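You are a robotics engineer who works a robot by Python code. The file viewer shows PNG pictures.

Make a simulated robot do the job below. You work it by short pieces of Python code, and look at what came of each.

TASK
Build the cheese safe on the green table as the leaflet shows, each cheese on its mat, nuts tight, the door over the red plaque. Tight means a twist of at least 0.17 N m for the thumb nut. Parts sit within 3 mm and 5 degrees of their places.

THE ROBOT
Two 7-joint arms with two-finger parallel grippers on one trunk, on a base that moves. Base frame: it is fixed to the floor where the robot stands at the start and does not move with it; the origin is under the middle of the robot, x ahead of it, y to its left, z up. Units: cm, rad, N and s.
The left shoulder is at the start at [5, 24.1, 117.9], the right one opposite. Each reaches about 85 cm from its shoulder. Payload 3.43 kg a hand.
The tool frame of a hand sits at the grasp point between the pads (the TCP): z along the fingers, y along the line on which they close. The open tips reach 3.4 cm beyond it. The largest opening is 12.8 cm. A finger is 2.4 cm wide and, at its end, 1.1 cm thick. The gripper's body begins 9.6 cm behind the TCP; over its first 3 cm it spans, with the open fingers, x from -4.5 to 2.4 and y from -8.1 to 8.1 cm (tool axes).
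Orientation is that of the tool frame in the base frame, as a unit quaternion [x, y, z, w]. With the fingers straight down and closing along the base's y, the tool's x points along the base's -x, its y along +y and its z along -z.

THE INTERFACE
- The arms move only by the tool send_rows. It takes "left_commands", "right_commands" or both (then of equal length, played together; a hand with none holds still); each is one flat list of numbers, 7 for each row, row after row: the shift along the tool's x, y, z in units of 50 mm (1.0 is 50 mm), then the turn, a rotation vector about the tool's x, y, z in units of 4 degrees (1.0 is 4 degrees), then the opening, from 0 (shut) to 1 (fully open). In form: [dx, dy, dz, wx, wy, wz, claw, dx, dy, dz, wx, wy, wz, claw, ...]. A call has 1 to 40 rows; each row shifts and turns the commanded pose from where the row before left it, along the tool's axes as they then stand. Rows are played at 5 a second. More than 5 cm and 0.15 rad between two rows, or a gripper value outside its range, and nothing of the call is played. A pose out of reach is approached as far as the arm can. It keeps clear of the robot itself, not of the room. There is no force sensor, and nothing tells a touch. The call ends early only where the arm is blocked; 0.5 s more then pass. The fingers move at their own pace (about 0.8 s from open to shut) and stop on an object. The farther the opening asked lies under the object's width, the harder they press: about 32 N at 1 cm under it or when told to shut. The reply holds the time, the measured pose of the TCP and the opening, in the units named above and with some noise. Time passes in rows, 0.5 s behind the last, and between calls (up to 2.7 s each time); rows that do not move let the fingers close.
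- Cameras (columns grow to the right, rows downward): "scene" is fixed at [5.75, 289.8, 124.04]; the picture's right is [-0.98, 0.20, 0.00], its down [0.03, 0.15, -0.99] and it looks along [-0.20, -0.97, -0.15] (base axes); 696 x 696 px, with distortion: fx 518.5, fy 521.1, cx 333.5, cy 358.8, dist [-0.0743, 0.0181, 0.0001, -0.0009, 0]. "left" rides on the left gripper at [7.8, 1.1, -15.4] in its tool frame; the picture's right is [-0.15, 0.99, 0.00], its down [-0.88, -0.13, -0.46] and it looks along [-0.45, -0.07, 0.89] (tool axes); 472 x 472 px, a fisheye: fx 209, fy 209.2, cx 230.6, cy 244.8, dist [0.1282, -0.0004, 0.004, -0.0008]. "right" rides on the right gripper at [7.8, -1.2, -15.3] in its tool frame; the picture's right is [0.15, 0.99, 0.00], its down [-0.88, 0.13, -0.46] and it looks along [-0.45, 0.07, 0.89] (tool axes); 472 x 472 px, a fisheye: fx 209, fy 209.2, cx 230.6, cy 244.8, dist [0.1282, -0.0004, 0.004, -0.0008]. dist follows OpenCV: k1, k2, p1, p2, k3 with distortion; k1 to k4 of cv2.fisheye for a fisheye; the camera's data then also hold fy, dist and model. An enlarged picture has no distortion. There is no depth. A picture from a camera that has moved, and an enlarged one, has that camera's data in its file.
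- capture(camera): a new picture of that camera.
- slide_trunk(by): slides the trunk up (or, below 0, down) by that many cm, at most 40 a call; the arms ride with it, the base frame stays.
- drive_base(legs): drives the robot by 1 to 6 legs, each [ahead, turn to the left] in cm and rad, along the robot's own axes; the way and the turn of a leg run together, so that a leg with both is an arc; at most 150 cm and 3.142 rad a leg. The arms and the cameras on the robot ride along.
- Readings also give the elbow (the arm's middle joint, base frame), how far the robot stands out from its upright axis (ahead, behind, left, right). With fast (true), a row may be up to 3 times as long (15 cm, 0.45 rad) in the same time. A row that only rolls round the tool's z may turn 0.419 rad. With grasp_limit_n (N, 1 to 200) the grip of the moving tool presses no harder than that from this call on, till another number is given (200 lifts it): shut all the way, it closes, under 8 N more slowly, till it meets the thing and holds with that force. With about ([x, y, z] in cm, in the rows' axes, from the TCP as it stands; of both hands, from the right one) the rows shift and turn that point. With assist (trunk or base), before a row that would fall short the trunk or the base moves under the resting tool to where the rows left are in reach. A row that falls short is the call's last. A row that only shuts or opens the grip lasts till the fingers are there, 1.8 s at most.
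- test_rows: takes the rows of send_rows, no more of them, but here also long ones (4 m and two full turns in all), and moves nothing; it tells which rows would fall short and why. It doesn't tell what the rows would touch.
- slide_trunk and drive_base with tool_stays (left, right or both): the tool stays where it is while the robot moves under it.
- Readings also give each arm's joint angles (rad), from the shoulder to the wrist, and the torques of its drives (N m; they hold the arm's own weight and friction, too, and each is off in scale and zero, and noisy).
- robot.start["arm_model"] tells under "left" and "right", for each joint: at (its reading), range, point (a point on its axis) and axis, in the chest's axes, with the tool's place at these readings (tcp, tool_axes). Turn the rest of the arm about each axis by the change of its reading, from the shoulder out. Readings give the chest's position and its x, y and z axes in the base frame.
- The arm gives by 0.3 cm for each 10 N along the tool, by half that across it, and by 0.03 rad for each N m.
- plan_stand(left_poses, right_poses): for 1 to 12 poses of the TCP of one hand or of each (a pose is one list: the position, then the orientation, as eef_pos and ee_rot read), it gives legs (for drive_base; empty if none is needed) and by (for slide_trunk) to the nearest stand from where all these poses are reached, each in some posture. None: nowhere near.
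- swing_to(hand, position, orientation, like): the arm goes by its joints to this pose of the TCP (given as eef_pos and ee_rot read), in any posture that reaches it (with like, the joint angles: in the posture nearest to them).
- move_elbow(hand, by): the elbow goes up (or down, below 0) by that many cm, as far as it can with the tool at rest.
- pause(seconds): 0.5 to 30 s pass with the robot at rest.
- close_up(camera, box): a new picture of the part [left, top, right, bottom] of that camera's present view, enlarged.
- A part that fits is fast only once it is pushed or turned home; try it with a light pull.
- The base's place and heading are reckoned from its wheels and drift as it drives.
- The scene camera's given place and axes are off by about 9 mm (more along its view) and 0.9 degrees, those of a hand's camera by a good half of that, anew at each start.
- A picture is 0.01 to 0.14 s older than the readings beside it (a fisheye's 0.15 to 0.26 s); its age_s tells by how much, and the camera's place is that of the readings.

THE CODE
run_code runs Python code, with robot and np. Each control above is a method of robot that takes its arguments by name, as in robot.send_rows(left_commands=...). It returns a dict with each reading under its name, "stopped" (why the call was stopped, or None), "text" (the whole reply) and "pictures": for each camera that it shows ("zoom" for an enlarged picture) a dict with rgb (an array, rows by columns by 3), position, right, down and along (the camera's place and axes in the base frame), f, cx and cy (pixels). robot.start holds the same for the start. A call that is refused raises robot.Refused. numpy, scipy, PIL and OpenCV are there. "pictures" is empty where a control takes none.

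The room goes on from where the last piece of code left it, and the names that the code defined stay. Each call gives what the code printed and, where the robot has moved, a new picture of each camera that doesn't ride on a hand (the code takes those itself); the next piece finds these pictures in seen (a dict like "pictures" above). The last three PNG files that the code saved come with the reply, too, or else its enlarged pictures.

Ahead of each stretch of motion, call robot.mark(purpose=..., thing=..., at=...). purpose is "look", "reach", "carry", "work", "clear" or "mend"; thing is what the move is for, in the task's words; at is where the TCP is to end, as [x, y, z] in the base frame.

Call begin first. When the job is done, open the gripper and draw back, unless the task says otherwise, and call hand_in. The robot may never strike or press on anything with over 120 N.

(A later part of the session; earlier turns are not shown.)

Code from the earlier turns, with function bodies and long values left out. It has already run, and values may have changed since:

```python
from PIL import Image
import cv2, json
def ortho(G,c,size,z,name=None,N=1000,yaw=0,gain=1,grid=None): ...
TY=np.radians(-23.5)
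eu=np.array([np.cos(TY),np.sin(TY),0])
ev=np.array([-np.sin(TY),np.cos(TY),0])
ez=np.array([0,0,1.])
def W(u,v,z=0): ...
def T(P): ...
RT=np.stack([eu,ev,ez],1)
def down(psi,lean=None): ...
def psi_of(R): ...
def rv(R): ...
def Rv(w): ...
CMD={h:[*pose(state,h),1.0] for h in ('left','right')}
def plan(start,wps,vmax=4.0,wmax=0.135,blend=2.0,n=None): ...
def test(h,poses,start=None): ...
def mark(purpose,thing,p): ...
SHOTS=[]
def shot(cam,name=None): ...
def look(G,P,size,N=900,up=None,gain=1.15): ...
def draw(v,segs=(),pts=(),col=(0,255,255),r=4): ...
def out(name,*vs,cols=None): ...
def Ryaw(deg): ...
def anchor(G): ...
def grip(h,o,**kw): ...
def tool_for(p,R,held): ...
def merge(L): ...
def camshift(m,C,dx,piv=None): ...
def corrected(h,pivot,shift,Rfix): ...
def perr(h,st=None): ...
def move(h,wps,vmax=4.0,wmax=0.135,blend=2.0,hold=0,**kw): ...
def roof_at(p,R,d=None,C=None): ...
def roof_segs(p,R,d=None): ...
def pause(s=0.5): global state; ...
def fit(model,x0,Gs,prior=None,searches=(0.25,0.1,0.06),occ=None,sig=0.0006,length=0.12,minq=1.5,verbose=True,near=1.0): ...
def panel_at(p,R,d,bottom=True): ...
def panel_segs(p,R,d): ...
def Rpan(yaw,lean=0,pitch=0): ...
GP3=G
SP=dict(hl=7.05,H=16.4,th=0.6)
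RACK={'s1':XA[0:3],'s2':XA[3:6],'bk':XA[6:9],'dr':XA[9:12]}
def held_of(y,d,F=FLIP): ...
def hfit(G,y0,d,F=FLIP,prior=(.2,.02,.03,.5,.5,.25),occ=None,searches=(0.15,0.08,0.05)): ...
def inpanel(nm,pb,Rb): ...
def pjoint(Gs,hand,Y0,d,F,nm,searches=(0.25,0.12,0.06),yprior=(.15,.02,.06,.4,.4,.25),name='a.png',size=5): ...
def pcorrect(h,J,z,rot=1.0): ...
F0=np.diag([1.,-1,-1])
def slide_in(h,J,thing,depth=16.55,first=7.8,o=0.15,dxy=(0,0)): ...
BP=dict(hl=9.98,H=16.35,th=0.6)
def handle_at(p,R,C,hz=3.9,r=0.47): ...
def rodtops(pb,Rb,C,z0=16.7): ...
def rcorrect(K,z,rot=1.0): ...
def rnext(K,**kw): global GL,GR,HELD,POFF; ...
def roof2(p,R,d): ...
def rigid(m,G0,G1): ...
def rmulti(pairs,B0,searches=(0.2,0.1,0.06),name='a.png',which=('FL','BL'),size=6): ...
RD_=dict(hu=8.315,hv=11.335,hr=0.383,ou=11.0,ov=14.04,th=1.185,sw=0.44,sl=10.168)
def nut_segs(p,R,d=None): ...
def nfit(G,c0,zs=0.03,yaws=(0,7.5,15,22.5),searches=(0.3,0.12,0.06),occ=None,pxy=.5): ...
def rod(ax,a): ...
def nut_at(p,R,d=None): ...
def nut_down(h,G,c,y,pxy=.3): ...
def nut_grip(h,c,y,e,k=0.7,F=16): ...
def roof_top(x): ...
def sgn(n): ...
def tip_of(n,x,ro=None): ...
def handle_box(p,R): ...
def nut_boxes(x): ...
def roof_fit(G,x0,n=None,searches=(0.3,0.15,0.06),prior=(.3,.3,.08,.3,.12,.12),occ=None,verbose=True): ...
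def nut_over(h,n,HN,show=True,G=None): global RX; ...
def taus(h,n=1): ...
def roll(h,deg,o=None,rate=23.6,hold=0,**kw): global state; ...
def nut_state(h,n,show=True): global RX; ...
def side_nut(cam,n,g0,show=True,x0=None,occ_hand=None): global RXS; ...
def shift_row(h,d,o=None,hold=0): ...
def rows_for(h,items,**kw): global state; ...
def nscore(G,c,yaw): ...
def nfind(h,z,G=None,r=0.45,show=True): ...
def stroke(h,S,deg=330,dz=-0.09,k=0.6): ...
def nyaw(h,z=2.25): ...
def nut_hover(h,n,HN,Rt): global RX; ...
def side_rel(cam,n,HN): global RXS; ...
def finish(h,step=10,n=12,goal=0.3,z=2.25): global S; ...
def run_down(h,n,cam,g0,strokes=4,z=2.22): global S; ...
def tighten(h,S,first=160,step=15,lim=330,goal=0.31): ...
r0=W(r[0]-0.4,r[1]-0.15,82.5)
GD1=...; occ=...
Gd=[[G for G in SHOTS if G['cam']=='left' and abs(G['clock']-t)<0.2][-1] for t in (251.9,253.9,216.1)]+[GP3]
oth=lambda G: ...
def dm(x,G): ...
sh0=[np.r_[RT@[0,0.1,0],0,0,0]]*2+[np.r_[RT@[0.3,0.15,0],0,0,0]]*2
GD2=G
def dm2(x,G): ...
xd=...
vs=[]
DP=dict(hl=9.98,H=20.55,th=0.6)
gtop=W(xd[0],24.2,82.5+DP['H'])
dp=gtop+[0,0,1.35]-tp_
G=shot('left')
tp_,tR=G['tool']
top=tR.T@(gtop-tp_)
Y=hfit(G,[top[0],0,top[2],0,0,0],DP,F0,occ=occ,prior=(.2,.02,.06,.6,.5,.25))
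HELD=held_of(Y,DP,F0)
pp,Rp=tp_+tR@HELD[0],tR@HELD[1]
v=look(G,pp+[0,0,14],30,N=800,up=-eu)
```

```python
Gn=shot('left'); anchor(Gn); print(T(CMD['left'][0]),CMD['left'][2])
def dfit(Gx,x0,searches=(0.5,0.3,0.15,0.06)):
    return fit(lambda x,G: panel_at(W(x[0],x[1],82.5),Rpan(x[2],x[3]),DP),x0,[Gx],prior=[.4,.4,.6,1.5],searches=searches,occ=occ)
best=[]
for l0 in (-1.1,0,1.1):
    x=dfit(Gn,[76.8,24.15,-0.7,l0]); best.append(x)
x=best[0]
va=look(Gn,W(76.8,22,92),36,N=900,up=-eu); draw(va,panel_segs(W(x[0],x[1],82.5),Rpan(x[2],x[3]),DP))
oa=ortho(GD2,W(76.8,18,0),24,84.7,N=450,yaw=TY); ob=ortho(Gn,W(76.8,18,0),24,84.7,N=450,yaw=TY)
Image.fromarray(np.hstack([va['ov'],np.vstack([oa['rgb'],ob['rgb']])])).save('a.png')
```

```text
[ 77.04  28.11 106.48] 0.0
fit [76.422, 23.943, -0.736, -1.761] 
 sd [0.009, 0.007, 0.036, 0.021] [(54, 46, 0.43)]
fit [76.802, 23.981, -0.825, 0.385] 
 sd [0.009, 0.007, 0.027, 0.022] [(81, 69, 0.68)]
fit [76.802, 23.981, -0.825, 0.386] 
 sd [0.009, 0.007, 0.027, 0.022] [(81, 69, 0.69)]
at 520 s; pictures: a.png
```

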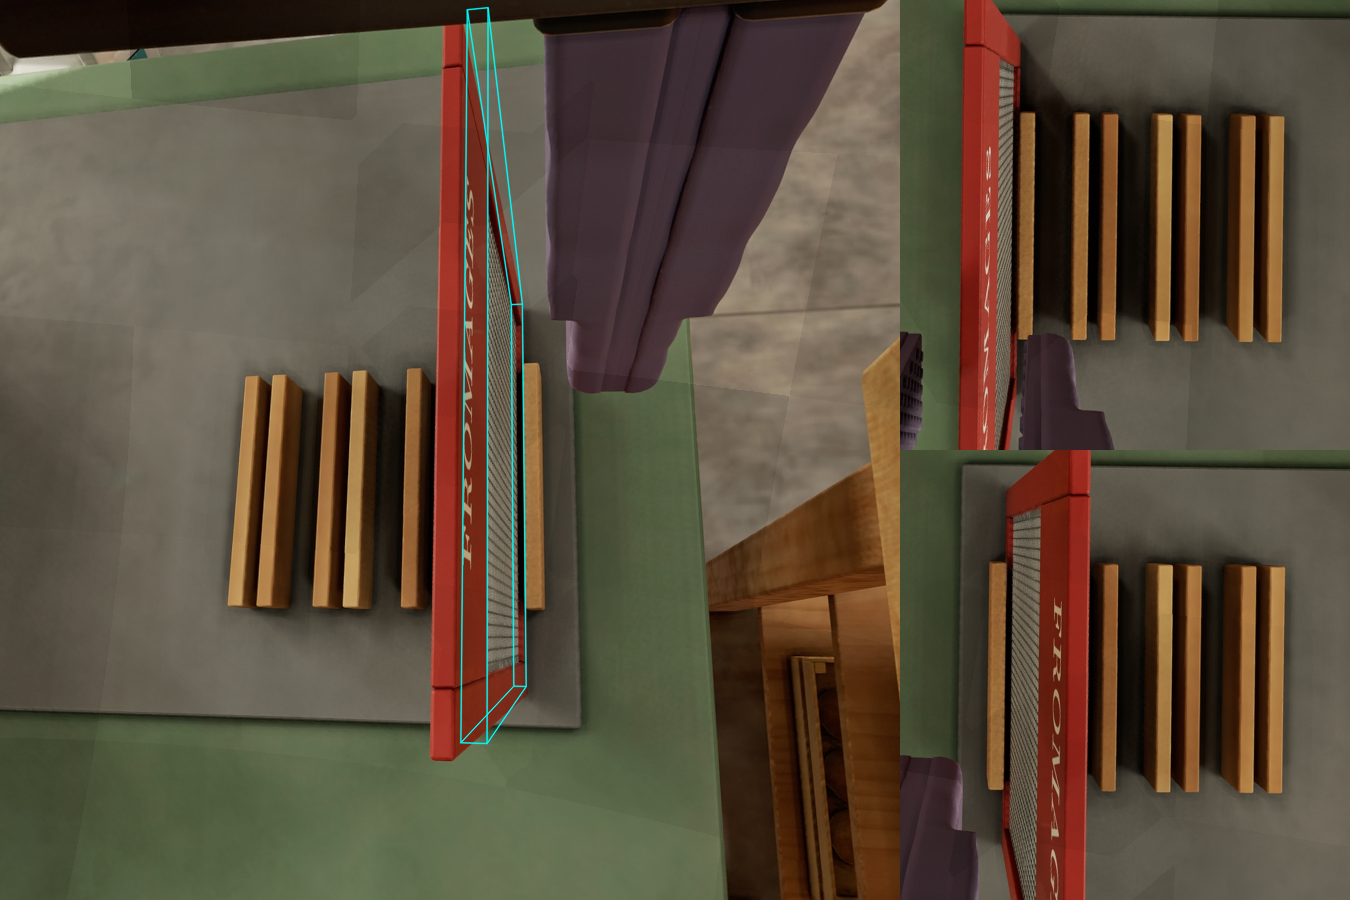

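```python
xd=best[1]; p0=CMD['left'][0]; gtop=W(xd[0],24.0,82.5+DP['H'])
mark('mend','door',gtop+[0,0,1.35])
ok=move('left',[dict(p=p0+[0,0,1.9]-0.5*ev,o=0.12,v=1.5),dict(p=gtop+[0,0,5.2],R=down(359.3),o=0.2,v=2)],blend=1.0,hold=2)
GD3=shot('left'); xd=dfit(GD3,xd,searches=(0.3,0.15,0.06))
tp_,tR=GD3['tool']; pb_,Rb_=W(xd[0],xd[1],82.5),Rpan(xd[2],xd[3]); print('top in tool',tR.T@(pb_+Rb_@[0,0,DP['H']]-tp_),'tilt',T(tR[:,2]))
va=look(GD3,pb_+[0,0,14],30,N=800,up=-eu); draw(va,panel_segs(pb_,Rb_,DP)); out('a.png',va)
```

```text
t 521.6 rows 7 chest z 117.99
left T [ 76.82  24.01 108.16] psi -0.9 open 2.59 | err [ 0.01  0.01 -0.09] deg [ 0.16 -0.2  -0.17] q [1.998, 1.237, -1.689, 0.881, -1.653, 1.876, -0.232] tau [8.99, -5.58, 4.18, 0.11, -0.1, 0.05, -0.02]
fit [76.597, 24.02, -0.797, 0.251] 
 sd [0.013, 0.009, 0.042, 0.028] [(39, 26, 0.8)]
top in tool [-0.25  0.06  5.15] tilt [ 0.  0. -1.]
at 522 s; pictures: scene, a.png
```

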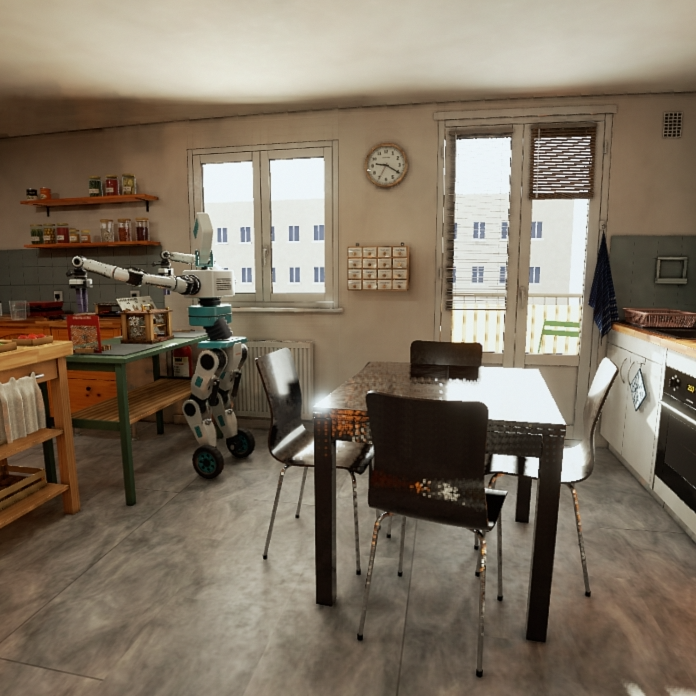

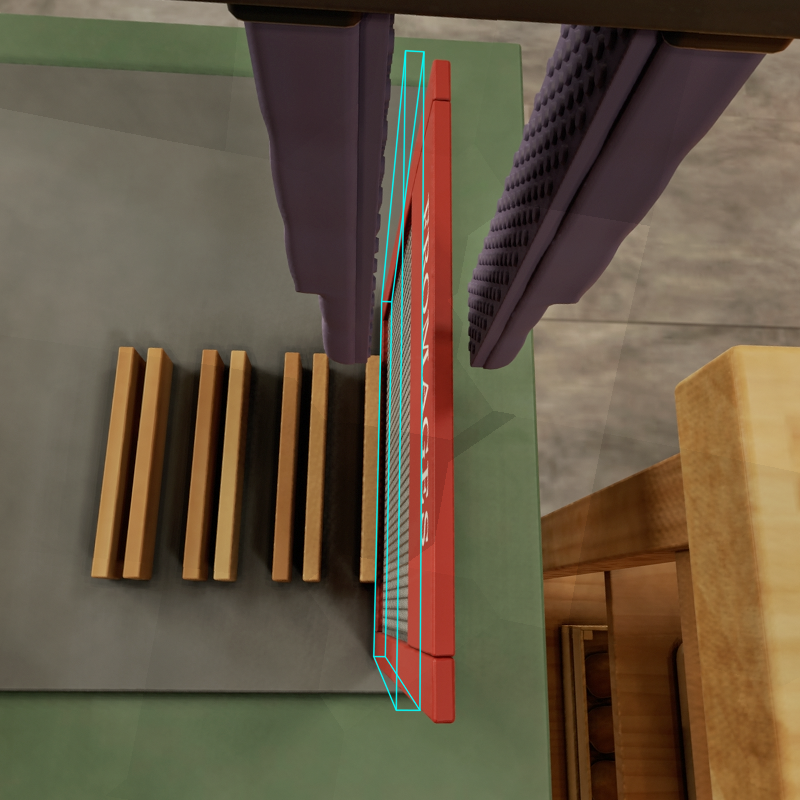

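```python
x1=dfit(GD3,[76.8,24.0,-0.8,-2.0],searches=(0.3,0.15,0.06))
pause(1.0)
GD4=shot('left'); cands=[]
for l0 in (-2,-1,0,1):
    x=dfit(GD4,[76.8,24.0,-0.8,l0],searches=(0.25,0.12,0.06)); G_,idx,d,X=fit.O[0]; mm=panel_at(W(x[0],x[1],82.5),Rpan(x[2],x[3]),DP); C=GD4['full']['position']
    nn=np.cross(mm[0][idx]-C,mm[1][idx]); nn/=np.linalg.norm(nn,axis=1)[:,None]; cands.append((-(abs(((X-C)*nn).sum(1))<0.03).sum(),l0,x))
xd=sorted(cands,key=lambda c:c[:2])[0][2]; print(xd)
tp_,tR=GD4['tool']; pb_,Rb_=W(xd[0],xd[1],82.5),Rpan(xd[2],xd[3]); print('top in tool',tR.T@(pb_+Rb_@[0,0,DP['H']]-tp_))
va=look(GD4,pb_+[0,0,14],30,N=800,up=-eu); draw(va,panel_segs(pb_,Rb_,DP)); out('a.png',va)
```

```text
fit [76.856, 24.016, -0.766, -2.271] 
 sd [0.008, 0.008, 0.025, 0.024] [(71, 60, 0.41)]
fit [76.863, 24.02, -0.735, -2.257] 
 sd [0.009, 0.008, 0.025, 0.025] [(70, 60, 0.46)]
fit [76.705, 24.027, -0.655, -0.775] 
 sd [0.01, 0.01, 0.032, 0.029] [(40, 33, 0.4)]
fit [77.253, 24.124, 0.083, -0.036] 
 sd [0.03, 0.011, 0.038, 0.033] [(43, 24, 1.59)]
fit [76.583, 24.027, -0.731, 1.215] 
 sd [0.012, 0.01, 0.039, 0.029] [(39, 27, 0.52)]
[76.86 24.02 -0.73 -2.26]
top in tool [ 0.01 -0.84  5.16]
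at 523 s; pictures: scene, a.png
```

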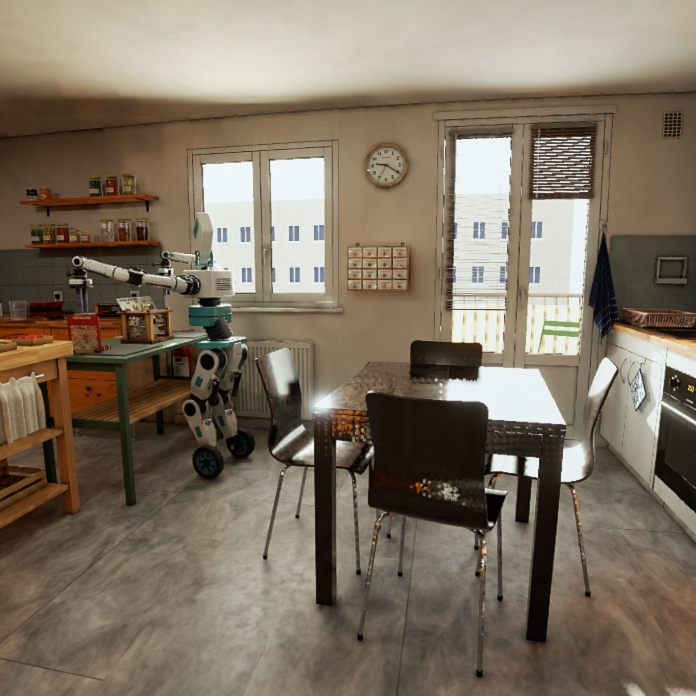

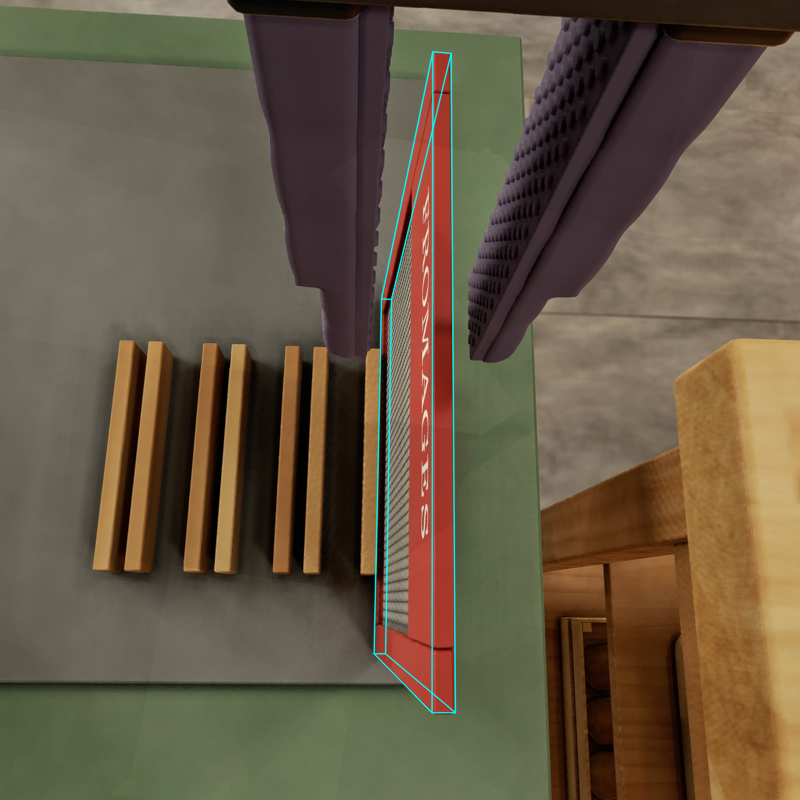

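```python
p0=CMD['left'][0]; pg=p0+RT@[0.0,0.03,-3.8]
mark('reach','door',pg)
ok=move('left',[dict(p=p0-[0,0,0.6],o=0.32,n=2),dict(p=pg,v=1.4)],blend=0.6,hold=1)
GD5=shot('left')
if ok and abs(perr('left')[2])<0.3:
    grip('left',0.0,grasp_limit_n=200)
    GD6=shot('left'); tp_,tR=GD6['tool']; top=tR.T@(W(xd[0],24.03,82.5+DP['H'])-tp_); print(top)
    Y=hfit(GD6,[top[0],0,top[2],0,0,0],DP,F0,occ=occ,prior=(.2,.02,.06,.6,.5,.25)); HELD=held_of(Y,DP,F0)
    pp,Rp=tp_+tR@HELD[0],tR@HELD[1]; print(T(pp),np.degrees(rv(RT.T@Rp)),HELD[0])
    v=look(GD6,pp+[0,0,14],30,N=800,up=-eu); draw(v,panel_segs(pp,Rp,DP)); out('a.png',v)
```

```text
t 524.0 rows 6 chest z 117.99
left T [ 76.92  24.06 104.45] psi -0.9 open 4.07 | err [0.11 0.03 0.  ] deg [ 0.16 -0.2  -0.17] q [1.915, 1.283, -1.695, 0.948, -1.618, 1.792, -0.202] tau [9.46, -4.06, 4.7, 0.24, -0.08, 0.01, 0.03]
t 524.9 rows 1 chest z 117.99
left T [ 76.91  24.05 104.45] psi -0.9 open 0.5 | err [0.11 0.02 0.  ] deg [ 0.16 -0.2  -0.17] q [1.915, 1.285, -1.695, 0.948, -1.618, 1.792, -0.202] tau [9.47, -4.72, 4.52, 0.14, -0.1, 0.04, -0.02]
[-0.03 -0.01  1.38]
fit [-0.019, -0.016, 1.388, -0.097, -0.07, -0.142] 
 sd [0.015, 0.01, 0.055, 0.04, 0.104, 0.064] [(33, 29, 0.11)]
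[76.91 24.07 82.49] [ 0.1  -0.11 -0.73] [-0.04  0.02 21.94]
at 525 s; pictures: scene, a.png
```

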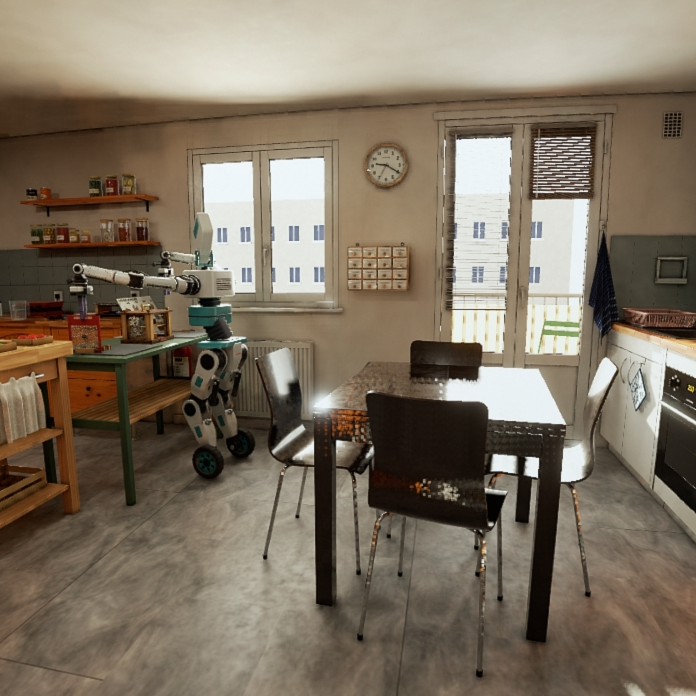

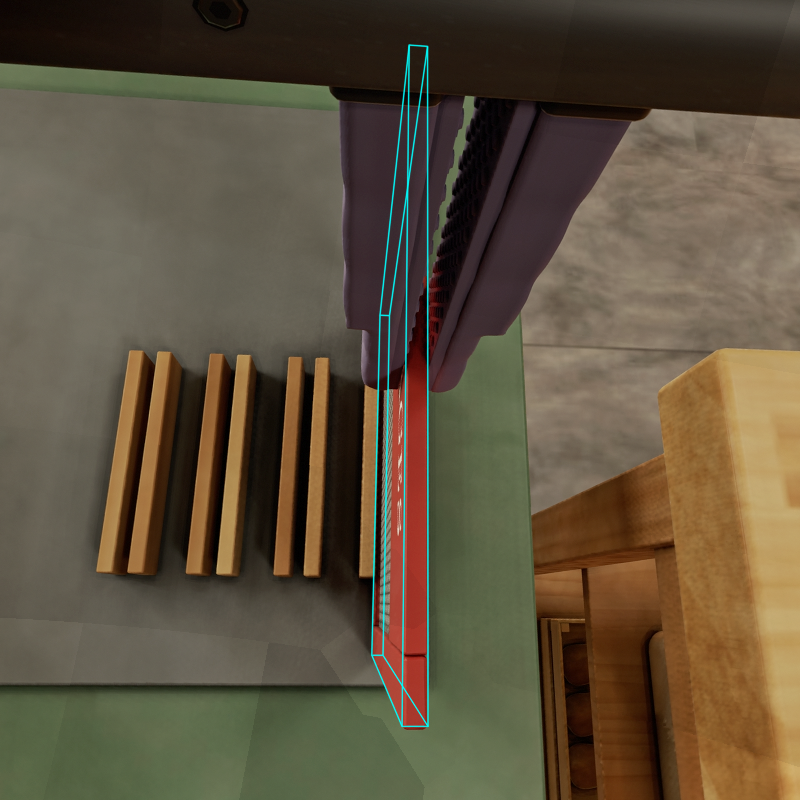

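```python
RX=np.array([71.55,-31.03,101.17,-0.4,0,0]); pr,Rr=roof_top(RX)
ps=pr+Rr@[-RD_['hu'],0,0]; Rs=Rr@Rv([0,0,-np.pi/2]); tg,Rt=tool_for(ps+[0,0,2.0],Rs,HELD); print(T(tg),psi_of(Rt))
p0=CMD['left'][0]
wp=[dict(p=p0+[0,0,5.5],v=2.5),dict(p=W(72.5,12,120.5),R=down(345)),dict(p=W(66,-2,126.2),R=down(305)),dict(p=W(63.3,-21,126.2),R=Rt),dict(p=tg+[0,0,1.0],v=3),dict(p=tg,v=1.0)]
P=plan(CMD['left'],wp,4.2,0.14,2.0)
for p,R,o in P[6:]:
    b=p+R@HELD[0]; print(T(b),round(psi_of(R)),end=' | ')
t=test('left',[(p,R) for p,R,o in P]+[(tg-[0,0,19.7],Rt)])
if 'every' in t['text']:
    mark('carry','door',tg-[0,0,19.7])
    ok=move('left',wp,vmax=4.2,wmax=0.14,hold=2)
    GL=shot('left'); GR=shot('right')
    v=look(GL,ps-10*ev,22,N=900,up=ev); v2=look(GR,ps+[0,0,2],30,N=900,up=ez); out('a.png',v,v2)
```

```text
[ 63.22 -30.99 125.11] -90.54250263166361
[72.91 13.36 97.25] -14 | [71.76 10.56 99.05] -19 | [ 70.53   7.86 100.25] -27 | [ 69.28   5.18 101.34] -35 | [ 68.03   2.49 102.44] -42 | [ 66.82  -0.24 103.49] -50 | [ 65.87  -3.48 104.12] -57 | [ 65.22  -7.29 104.26] -65 | [ 64.67 -11.27 104.26] -72 | [ 64.11 -15.26 104.26] -80 | [ 63.61 -19.14 104.26] -87 | [ 63.34 -22.53 104.24] -90 | [ 63.28 -25.48 104.22] -91 | [ 63.26 -28.33 104.19] -91 | [ 63.24 -30.31 103.87] -91 | [ 63.24 -30.97 103.41] -91 | [ 63.24 -30.97 103.17] -91 | every row is in reach
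t 530.0 rows 25 chest z 118.15
left T [ 63.42 -30.8  124.99] psi -90.4 open 0.5 | err [ 0.21  0.18 -0.12] deg [0.01 0.   0.12] q [2.567, 0.377, -1.913, 1.52, -0.672, 1.716, -0.368] tau [10.32, 1.51, 3.76, -4.68, -0.09, 0.09, -0.05]
at 530 s; pictures: scene, a.png
```

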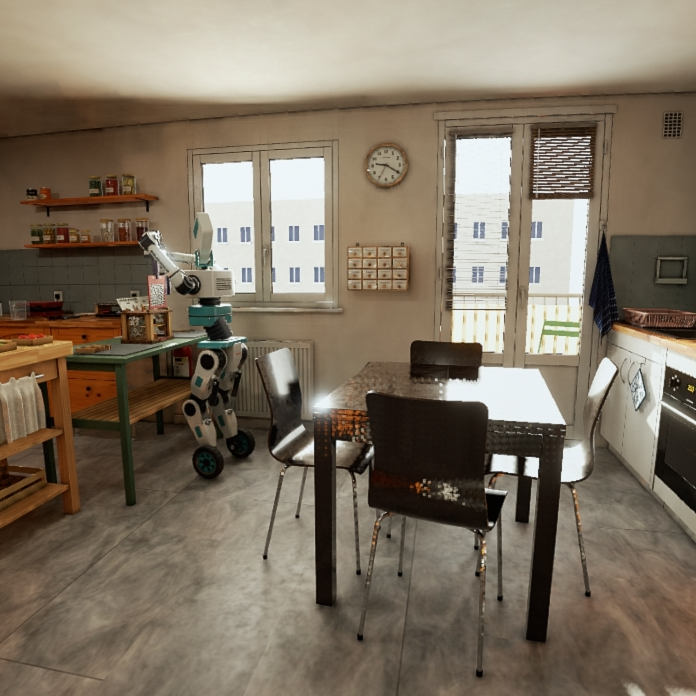

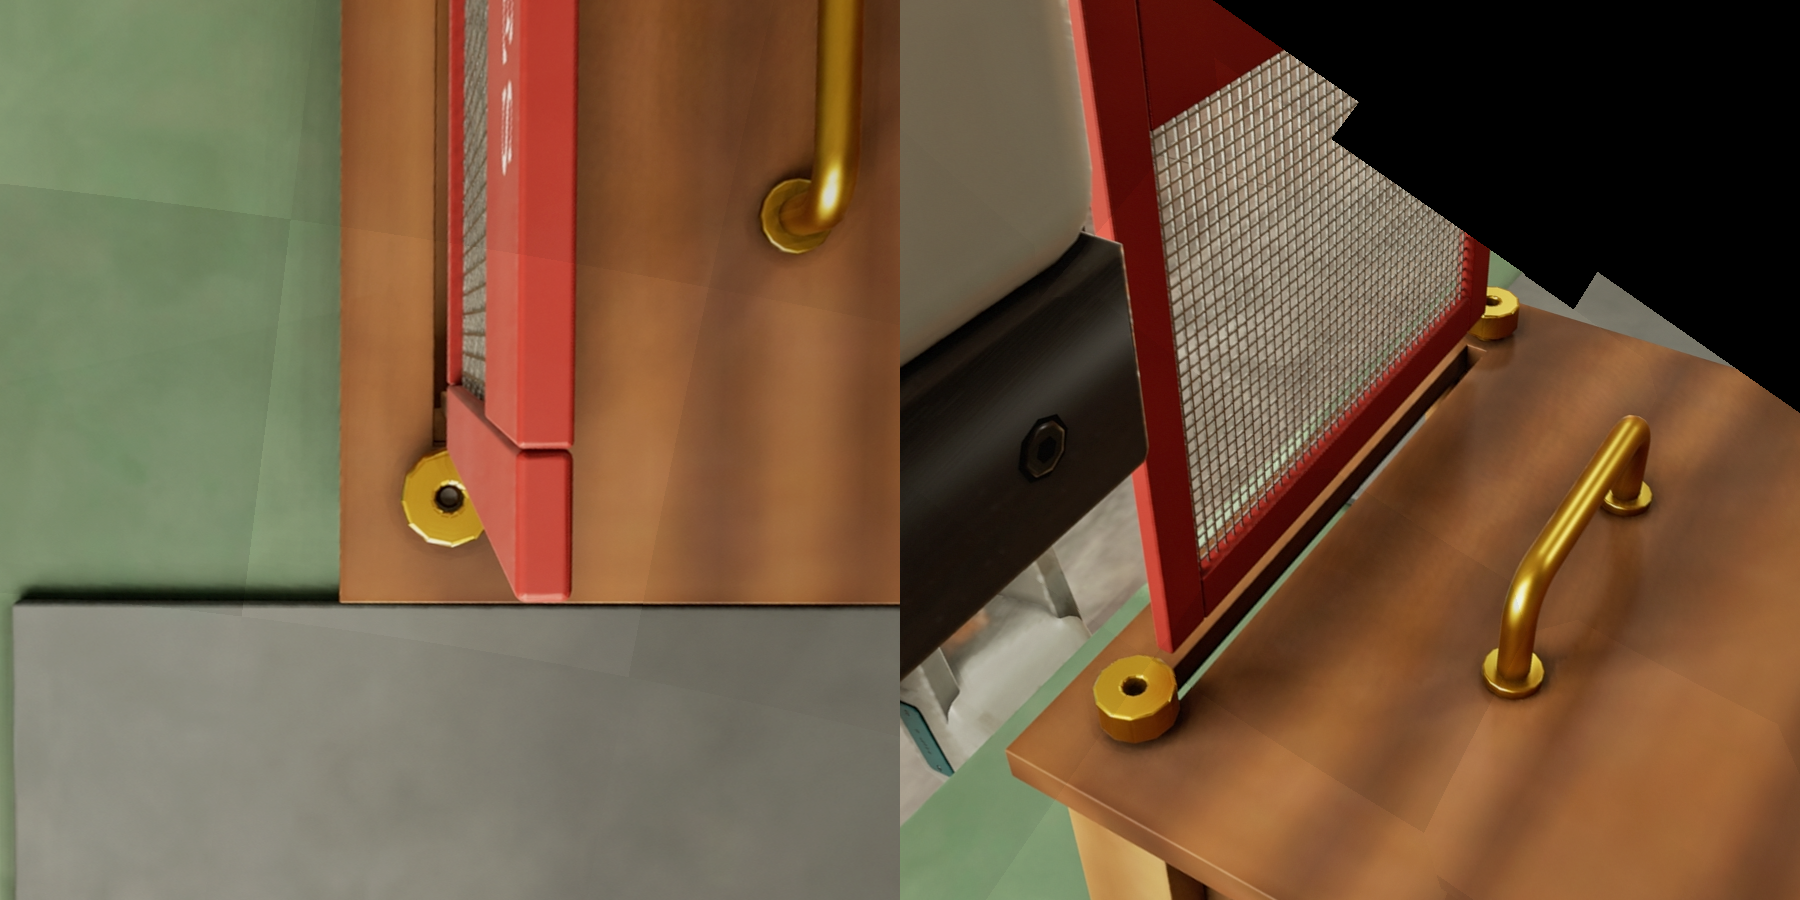

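```python
import inspect
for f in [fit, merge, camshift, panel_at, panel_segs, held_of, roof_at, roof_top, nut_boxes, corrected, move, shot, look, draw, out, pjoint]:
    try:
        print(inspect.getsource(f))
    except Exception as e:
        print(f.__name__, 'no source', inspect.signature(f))
print(RD_, DP, Y, RX)
```

```text
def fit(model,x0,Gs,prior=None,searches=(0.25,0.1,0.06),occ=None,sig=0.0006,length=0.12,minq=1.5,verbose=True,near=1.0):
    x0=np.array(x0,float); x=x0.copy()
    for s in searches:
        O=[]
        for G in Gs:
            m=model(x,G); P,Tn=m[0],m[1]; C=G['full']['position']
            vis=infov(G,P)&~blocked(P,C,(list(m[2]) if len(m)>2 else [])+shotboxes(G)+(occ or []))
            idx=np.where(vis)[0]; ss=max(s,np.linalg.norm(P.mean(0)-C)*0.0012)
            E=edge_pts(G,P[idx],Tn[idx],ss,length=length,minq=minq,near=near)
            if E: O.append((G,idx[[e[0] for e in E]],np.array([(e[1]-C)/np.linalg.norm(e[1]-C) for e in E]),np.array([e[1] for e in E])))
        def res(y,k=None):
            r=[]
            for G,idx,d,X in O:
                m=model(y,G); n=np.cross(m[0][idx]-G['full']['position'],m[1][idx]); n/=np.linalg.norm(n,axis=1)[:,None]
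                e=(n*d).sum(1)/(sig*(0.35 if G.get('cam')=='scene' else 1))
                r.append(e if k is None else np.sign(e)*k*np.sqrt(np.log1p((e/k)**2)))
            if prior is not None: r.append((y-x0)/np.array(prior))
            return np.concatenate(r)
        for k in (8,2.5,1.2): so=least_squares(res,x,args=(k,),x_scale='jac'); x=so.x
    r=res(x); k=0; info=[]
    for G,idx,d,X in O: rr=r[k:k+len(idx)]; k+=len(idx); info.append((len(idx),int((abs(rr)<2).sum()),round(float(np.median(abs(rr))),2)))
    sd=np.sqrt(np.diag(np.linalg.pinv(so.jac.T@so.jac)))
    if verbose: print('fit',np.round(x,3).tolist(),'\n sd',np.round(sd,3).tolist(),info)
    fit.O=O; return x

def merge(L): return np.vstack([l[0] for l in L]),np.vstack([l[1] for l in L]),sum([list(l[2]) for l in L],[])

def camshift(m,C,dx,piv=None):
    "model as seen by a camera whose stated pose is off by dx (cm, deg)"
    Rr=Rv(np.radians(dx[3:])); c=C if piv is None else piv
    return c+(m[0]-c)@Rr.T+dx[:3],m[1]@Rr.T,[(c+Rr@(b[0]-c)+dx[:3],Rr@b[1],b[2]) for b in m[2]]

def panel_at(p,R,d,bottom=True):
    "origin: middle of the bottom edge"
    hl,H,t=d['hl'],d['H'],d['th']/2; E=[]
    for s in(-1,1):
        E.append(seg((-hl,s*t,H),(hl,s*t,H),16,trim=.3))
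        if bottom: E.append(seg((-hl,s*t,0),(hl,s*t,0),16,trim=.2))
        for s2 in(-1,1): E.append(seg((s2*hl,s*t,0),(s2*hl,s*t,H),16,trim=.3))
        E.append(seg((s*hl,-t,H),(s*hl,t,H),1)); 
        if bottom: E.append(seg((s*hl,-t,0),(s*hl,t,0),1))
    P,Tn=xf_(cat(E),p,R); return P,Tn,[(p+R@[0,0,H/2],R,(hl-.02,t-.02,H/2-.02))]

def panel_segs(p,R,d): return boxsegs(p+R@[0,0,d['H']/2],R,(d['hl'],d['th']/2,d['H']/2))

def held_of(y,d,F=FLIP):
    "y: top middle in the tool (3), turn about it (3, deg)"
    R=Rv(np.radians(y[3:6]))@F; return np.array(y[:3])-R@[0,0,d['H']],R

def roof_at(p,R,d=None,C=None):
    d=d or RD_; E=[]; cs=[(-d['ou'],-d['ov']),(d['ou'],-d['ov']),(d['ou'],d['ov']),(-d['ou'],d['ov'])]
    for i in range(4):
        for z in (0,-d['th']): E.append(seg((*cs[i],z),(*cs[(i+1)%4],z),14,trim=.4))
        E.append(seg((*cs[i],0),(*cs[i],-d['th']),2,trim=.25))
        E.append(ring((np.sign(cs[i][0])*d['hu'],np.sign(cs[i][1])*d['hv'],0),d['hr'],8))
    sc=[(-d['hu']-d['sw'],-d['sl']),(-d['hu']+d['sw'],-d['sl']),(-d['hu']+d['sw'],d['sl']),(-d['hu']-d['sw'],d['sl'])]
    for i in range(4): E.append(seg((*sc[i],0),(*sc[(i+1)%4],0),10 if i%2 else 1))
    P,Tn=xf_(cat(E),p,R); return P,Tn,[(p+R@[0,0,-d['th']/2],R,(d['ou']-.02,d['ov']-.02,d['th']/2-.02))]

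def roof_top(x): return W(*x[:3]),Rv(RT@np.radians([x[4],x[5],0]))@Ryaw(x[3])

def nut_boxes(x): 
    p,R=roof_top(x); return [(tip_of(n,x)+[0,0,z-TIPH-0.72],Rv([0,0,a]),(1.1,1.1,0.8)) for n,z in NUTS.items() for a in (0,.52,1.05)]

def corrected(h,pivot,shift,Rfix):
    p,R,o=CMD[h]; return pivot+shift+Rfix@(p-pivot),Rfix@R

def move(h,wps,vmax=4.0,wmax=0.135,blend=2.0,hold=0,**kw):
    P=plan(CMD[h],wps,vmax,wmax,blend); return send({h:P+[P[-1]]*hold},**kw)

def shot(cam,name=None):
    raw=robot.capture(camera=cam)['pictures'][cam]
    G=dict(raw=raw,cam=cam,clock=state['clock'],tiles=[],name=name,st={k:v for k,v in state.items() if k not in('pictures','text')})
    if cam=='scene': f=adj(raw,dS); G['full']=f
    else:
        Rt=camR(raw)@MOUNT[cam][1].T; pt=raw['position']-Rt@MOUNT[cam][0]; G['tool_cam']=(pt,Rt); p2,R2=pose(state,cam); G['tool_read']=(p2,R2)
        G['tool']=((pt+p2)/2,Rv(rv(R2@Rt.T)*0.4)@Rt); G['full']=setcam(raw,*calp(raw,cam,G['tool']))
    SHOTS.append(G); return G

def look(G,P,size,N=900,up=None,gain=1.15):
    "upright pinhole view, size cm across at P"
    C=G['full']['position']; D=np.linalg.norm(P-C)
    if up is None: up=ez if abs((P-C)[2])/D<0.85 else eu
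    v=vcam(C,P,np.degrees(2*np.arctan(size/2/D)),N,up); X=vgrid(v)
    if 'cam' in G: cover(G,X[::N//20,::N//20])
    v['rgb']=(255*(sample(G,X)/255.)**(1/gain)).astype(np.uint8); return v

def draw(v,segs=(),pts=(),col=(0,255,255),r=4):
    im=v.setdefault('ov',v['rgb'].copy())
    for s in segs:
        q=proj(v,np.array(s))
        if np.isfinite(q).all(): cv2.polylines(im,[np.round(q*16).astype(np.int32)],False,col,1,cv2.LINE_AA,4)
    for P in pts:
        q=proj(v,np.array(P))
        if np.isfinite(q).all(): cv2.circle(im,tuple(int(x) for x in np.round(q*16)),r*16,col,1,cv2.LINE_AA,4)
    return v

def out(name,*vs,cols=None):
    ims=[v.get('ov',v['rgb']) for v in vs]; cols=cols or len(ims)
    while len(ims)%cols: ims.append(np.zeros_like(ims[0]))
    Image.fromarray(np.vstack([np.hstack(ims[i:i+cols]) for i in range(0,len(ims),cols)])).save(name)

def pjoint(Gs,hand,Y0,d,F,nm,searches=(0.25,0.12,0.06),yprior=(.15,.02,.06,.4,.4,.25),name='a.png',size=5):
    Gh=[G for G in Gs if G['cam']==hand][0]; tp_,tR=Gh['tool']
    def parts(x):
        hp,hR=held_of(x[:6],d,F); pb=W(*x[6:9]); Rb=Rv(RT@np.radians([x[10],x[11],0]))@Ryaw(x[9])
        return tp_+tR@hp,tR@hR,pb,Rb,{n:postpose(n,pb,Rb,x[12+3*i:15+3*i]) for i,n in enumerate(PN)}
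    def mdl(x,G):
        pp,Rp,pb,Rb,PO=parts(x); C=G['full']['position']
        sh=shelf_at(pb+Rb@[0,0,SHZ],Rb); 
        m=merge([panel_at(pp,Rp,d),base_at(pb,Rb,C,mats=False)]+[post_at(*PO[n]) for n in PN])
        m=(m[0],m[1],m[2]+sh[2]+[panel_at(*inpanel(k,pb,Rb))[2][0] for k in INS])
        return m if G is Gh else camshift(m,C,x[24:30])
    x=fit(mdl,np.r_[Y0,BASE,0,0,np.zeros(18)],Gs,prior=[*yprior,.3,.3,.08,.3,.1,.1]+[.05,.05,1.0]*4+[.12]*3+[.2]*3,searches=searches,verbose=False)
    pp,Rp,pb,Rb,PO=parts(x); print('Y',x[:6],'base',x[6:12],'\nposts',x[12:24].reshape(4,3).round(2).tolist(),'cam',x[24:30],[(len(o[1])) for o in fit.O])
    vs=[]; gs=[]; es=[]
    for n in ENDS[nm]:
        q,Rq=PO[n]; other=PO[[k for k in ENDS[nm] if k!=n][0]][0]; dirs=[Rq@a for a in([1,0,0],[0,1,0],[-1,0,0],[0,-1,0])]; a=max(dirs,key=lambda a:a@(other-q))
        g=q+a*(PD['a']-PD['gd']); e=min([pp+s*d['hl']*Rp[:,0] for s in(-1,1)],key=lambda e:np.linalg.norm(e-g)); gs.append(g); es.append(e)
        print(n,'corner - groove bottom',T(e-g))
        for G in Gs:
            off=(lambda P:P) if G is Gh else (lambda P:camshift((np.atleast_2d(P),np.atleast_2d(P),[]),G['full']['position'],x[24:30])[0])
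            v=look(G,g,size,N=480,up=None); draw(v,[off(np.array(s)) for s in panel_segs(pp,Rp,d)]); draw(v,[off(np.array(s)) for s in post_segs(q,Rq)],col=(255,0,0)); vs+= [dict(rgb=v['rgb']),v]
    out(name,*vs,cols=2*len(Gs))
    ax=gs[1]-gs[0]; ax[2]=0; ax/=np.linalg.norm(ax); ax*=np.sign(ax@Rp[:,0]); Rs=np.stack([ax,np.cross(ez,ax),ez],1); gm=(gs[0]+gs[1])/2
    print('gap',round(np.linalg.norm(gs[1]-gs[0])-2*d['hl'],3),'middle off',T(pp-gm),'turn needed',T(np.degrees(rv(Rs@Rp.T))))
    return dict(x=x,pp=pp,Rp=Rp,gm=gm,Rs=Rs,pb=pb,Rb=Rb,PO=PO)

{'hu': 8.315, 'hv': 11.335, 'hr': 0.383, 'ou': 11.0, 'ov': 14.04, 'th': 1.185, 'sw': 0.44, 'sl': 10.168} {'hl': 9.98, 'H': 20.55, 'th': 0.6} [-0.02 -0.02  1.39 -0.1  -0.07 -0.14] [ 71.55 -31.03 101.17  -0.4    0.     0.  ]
at 530 s; pictures: none, as the robot has not moved
```

```python
def djoint(Gs,Y0,d,F,RX0,searches=(0.3,0.15,0.07),yprior=(.15,.03,.06,.4,.4,.25),name='a.png',size=4,cam0=None,doorbottom=True):
    Gh=[G for G in Gs if G['cam']=='left'][0]; tp_,tR=Gh['tool']
    def parts(x):
        hp,hR=held_of(x[:6],d,F); pr,Rr=roof_top(x[6:12])
        return tp_+tR@hp,tR@hR,pr,Rr
    def mdl(x,G):
        pp,Rp,pr,Rr=parts(x); C=G['full']['position']
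        m=merge([panel_at(pp,Rp,d,bottom=doorbottom),roof_at(pr,Rr)])
        hb=handle_box(x[6:12])
        m=(m[0],m[1],m[2]+nut_boxes(x[6:12])+(hb if isinstance(hb,list) else [hb]))
        return m if G is Gh else camshift(m,C,x[12:18])
    x=fit(mdl,np.r_[Y0,RX0,np.zeros(6) if cam0 is None else cam0],Gs,prior=[*yprior,.3,.3,.1,.4,.25,.25]+[.12]*3+[.2]*3,searches=searches,verbose=True)
    pp,Rp,pr,Rr=parts(x)
    sm=pr+Rr@[-RD_['hu'],0,0]; vs=[]
    for s in (-1,1):
        e=pp+s*d['hl']*Rp[:,0]; loc=Rr.T@(e-sm); print('corner in slot axes',(np.array([loc@Rr.T@eu,loc@Rr.T@ev,loc[2]]) ).round(3))
        g=sm+Rr@[0,np.sign(loc[1])*d['hl'],0]
        for G in Gs:
            off=(lambda P:P) if G is Gh else (lambda P:camshift((np.atleast_2d(P),np.atleast_2d(P),[]),G['full']['position'],x[12:18])[0])
            v=look(G,(g+e)/2 if e[2]>g[2] else g,size,N=480); draw(v,[off(np.array(s_)) for s_ in panel_segs(pp,Rp,d)]); draw(v,[off(np.array(s_)) for s_ in roof_segs(pr,Rr)],col=(255,255,0)); vs+=[dict(rgb=v['rgb']),v]
    out(name,*vs,cols=2*len(Gs))
    ax=Rr[:,1].copy(); ax[2]=0; ax/=np.linalg.norm(ax); ax*=np.sign(ax@Rp[:,0]); Rs_=np.stack([ax,np.cross(ez,ax),ez],1)
    print('middle off',T(pp)-T(sm),'turn needed',T(np.degrees(rv(Rs_@Rp.T)))-T(np.zeros(3)))
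    return dict(x=x,pp=pp,Rp=Rp,gm=sm,Rs=Rs_,pr=pr,Rr=Rr)
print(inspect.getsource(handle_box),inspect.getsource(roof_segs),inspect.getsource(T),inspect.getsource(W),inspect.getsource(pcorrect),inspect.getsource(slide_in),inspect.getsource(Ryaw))
GL=shot('left'); GR=shot('right')
J=djoint([GL,GR],Y,DP,F0,RX,size=5)
```

```text
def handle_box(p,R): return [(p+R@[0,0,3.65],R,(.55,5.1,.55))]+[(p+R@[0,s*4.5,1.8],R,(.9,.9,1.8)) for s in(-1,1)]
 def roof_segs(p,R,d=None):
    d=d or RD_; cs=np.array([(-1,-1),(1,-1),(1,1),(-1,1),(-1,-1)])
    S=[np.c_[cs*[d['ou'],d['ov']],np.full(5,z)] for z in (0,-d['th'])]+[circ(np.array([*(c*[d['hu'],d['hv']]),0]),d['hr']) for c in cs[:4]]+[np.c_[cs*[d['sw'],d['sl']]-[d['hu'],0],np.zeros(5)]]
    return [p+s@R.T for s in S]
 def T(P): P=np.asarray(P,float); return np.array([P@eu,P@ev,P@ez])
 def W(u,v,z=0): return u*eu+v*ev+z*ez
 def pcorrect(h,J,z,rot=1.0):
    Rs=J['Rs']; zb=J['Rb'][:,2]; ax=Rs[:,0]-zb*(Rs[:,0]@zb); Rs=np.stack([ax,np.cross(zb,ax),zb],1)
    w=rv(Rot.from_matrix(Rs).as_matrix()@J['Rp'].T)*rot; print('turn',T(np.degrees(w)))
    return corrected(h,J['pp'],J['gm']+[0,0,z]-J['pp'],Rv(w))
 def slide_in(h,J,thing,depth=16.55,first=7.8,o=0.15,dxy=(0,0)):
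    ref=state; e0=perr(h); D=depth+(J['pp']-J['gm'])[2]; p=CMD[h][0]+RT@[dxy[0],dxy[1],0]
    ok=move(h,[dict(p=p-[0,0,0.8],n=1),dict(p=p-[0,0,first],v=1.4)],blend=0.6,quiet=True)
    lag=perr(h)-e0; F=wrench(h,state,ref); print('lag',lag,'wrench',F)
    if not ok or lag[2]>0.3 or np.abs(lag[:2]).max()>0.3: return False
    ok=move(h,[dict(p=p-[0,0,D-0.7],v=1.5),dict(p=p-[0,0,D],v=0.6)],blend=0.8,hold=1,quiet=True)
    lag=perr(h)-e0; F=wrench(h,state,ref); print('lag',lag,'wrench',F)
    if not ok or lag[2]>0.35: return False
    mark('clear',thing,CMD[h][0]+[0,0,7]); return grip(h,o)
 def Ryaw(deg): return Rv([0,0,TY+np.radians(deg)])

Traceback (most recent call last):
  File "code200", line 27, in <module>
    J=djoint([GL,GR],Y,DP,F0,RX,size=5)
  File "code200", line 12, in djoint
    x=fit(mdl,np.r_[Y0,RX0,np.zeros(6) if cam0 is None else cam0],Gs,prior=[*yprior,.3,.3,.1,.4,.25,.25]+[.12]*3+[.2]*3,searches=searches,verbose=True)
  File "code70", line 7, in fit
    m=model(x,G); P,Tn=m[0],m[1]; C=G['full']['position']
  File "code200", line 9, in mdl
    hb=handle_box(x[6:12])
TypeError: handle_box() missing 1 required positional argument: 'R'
at 530 s; pictures: none, as the robot has not moved
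```

```python
def djoint(Gs,Y0,d,F,RX0,searches=(0.3,0.15,0.07),yprior=(.15,.03,.06,.4,.4,.25),name='a.png',size=4,cam0=None,doorbottom=True,rprior=(.3,.3,.1,.4,.25,.25)):
    Gh=[G for G in Gs if G['cam']=='left'][0]; tp_,tR=Gh['tool']; NB=nut_boxes(RX0)
    def parts(x):
        hp,hR=held_of(x[:6],d,F); pr,Rr=roof_top(x[6:12])
        return tp_+tR@hp,tR@hR,pr,Rr
    def mdl(x,G):
        pp,Rp,pr,Rr=parts(x); C=G['full']['position']
        m=merge([panel_at(pp,Rp,d,bottom=doorbottom),roof_at(pr,Rr)])
        m=(m[0],m[1],m[2]+NB+handle_box(pr,Rr))
        return m if G is Gh else camshift(m,C,x[12:18])
    x=fit(mdl,np.r_[Y0,RX0,np.zeros(6) if cam0 is None else cam0],Gs,prior=[*yprior,*rprior]+[.12]*3+[.2]*3,searches=searches,verbose=True)
    pp,Rp,pr,Rr=parts(x)
    sm=pr+Rr@[-RD_['hu'],0,0]; vs=[]
    for s in (-1,1):
        e=pp+s*d['hl']*Rp[:,0]; loc=Rr.T@(e-sm); print('corner in slot axes',loc.round(3))
        g=sm+Rr@[0,np.sign(loc[1])*d['hl'],0]
        for G in Gs:
            off=(lambda P:P) if G is Gh else (lambda P:camshift((np.atleast_2d(P),np.atleast_2d(P),[]),G['full']['position'],x[12:18])[0])
            v=look(G,(g+e)/2 if e[2]>g[2] else g,size,N=480); draw(v,[off(np.array(s_)) for s_ in panel_segs(pp,Rp,d)]); draw(v,[off(np.array(s_)) for s_ in roof_segs(pr,Rr)],col=(255,255,0)); vs+=[dict(rgb=v['rgb']),v]
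    out(name,*vs,cols=2*len(Gs))
    ax=Rr[:,1].copy(); ax[2]=0; ax/=np.linalg.norm(ax); ax*=np.sign(ax@Rp[:,0]); Rs_=np.stack([ax,np.cross(ez,ax),ez],1)
    print('middle off',T(pp-sm),'turn needed',T(np.degrees(rv(Rs_@Rp.T))))
    return dict(x=x,pp=pp,Rp=Rp,gm=sm,Rs=Rs_,pr=pr,Rr=Rr)
J=djoint([GL,GR],Y,DP,F0,RX,size=5)
```

```text
fit [-0.007, 0.023, 1.594, 0.061, 0.398, -0.251, 71.632, -30.865, 101.299, -0.427, -0.024, 0.301, -0.277, -0.035, -0.077, -0.12, -0.087, 0.027] 
 sd [0.012, 0.008, 0.033, 0.03, 0.08, 0.051, 0.006, 0.009, 0.021, 0.032, 0.072, 0.115, 0.06, 0.042, 0.045, 0.086, 0.104, 0.047] [(97, 86, 0.56), (90, 89, 0.21)]
corner in slot axes [0.06 9.78 1.39]
corner in slot axes [  0.18 -10.18   1.56]
middle off [ 0.13 -0.2   1.48] turn needed [ 0.51  0.18 -0.34]
at 530 s; pictures: a.png
```

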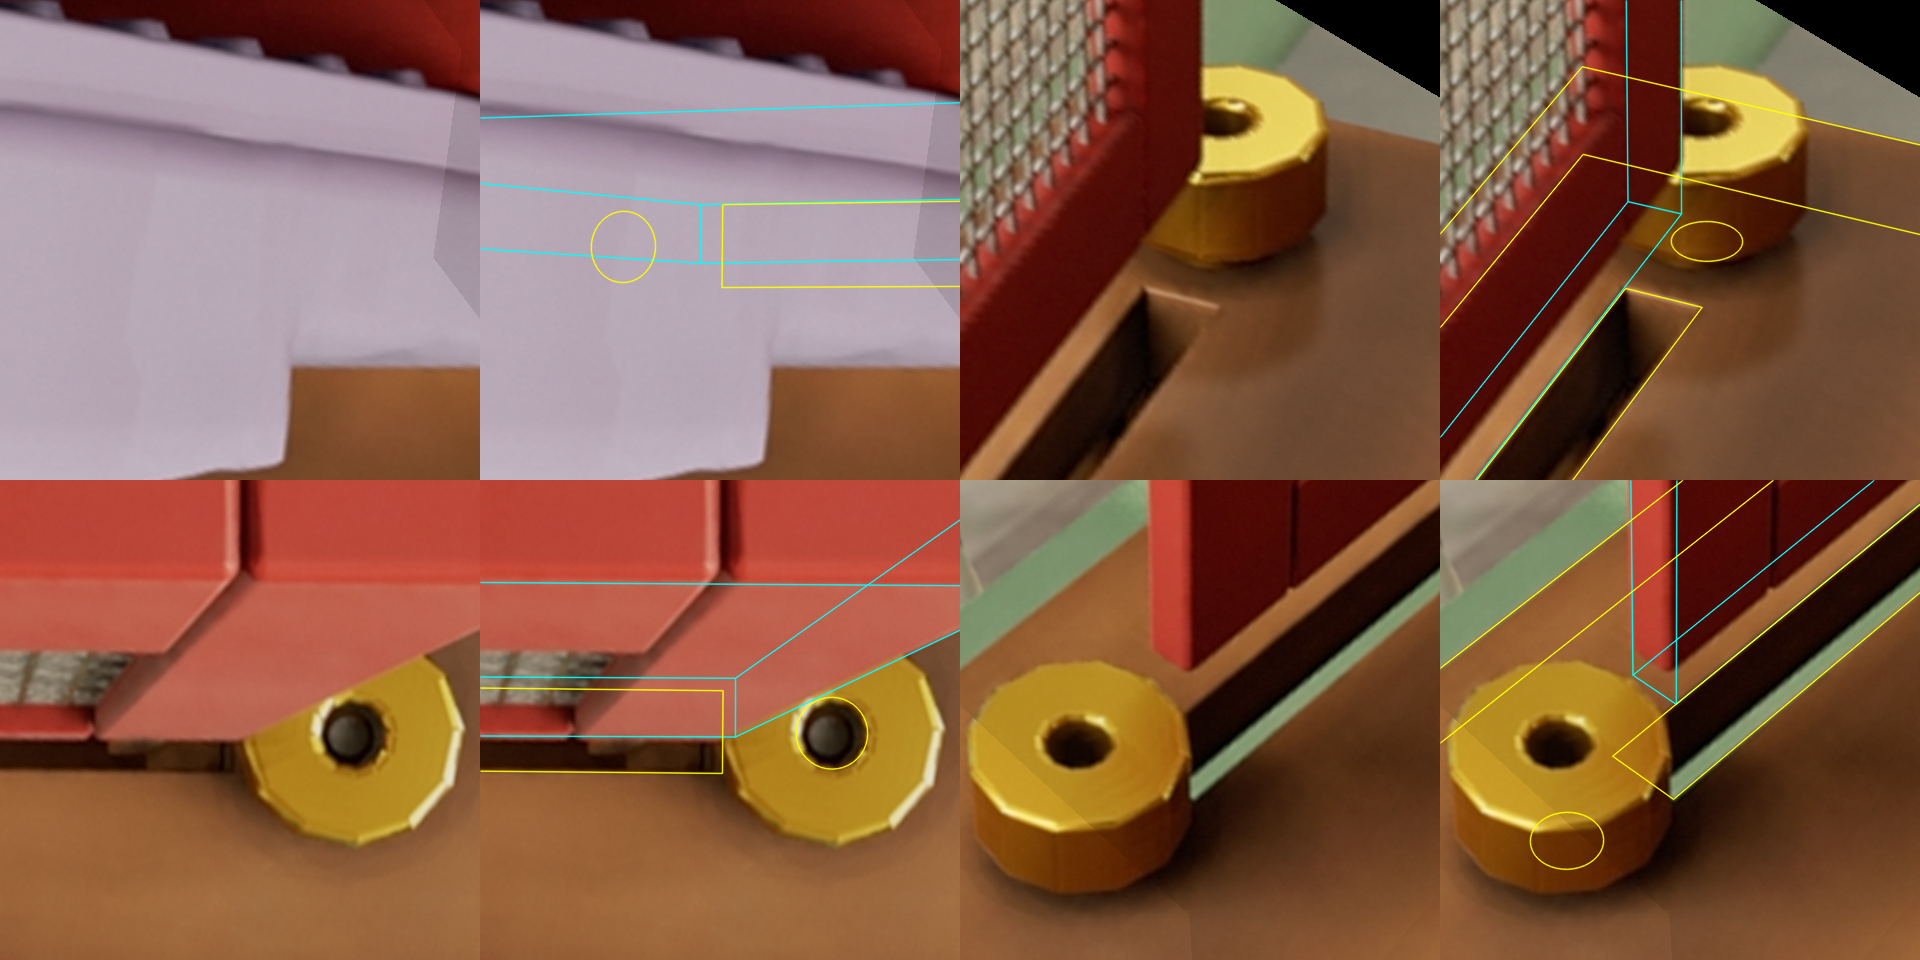

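```python
Y1=np.array(Y,float); Y1[2]=1.3
J=djoint([GL,GR],Y1,DP,F0,J['x'][6:12],size=5,searches=(0.12,0.08,0.06),yprior=(.15,.03,.02,.4,.4,.25),cam0=J['x'][12:18])
out('b.png',dict(rgb=cv2.resize(GL['raw']['rgb'],(944,944),interpolation=cv2.INTER_CUBIC)),dict(rgb=cv2.resize(GR['raw']['rgb'],(944,944),interpolation=cv2.INTER_CUBIC)))
```

```text
fit [-0.098, 0.056, 1.289, 0.094, 0.314, -0.173, 71.644, -30.781, 101.182, -0.485, -0.146, -0.066, -0.36, -0.198, -0.002, 0.052, -0.155, 0.037] 
 sd [0.019, 0.007, 0.018, 0.024, 0.079, 0.057, 0.006, 0.007, 0.015, 0.032, 0.073, 0.097, 0.056, 0.044, 0.045, 0.088, 0.096, 0.048] [(97, 89, 0.4), (92, 91, 0.44)]
corner in slot axes [0.04 9.8  1.9 ]
corner in slot axes [  0.16 -10.16   2.  ]
middle off [ 0.1  -0.17  1.95] turn needed [ 0.42  0.21 -0.32]
at 530 s; pictures: a.png, b.png
```

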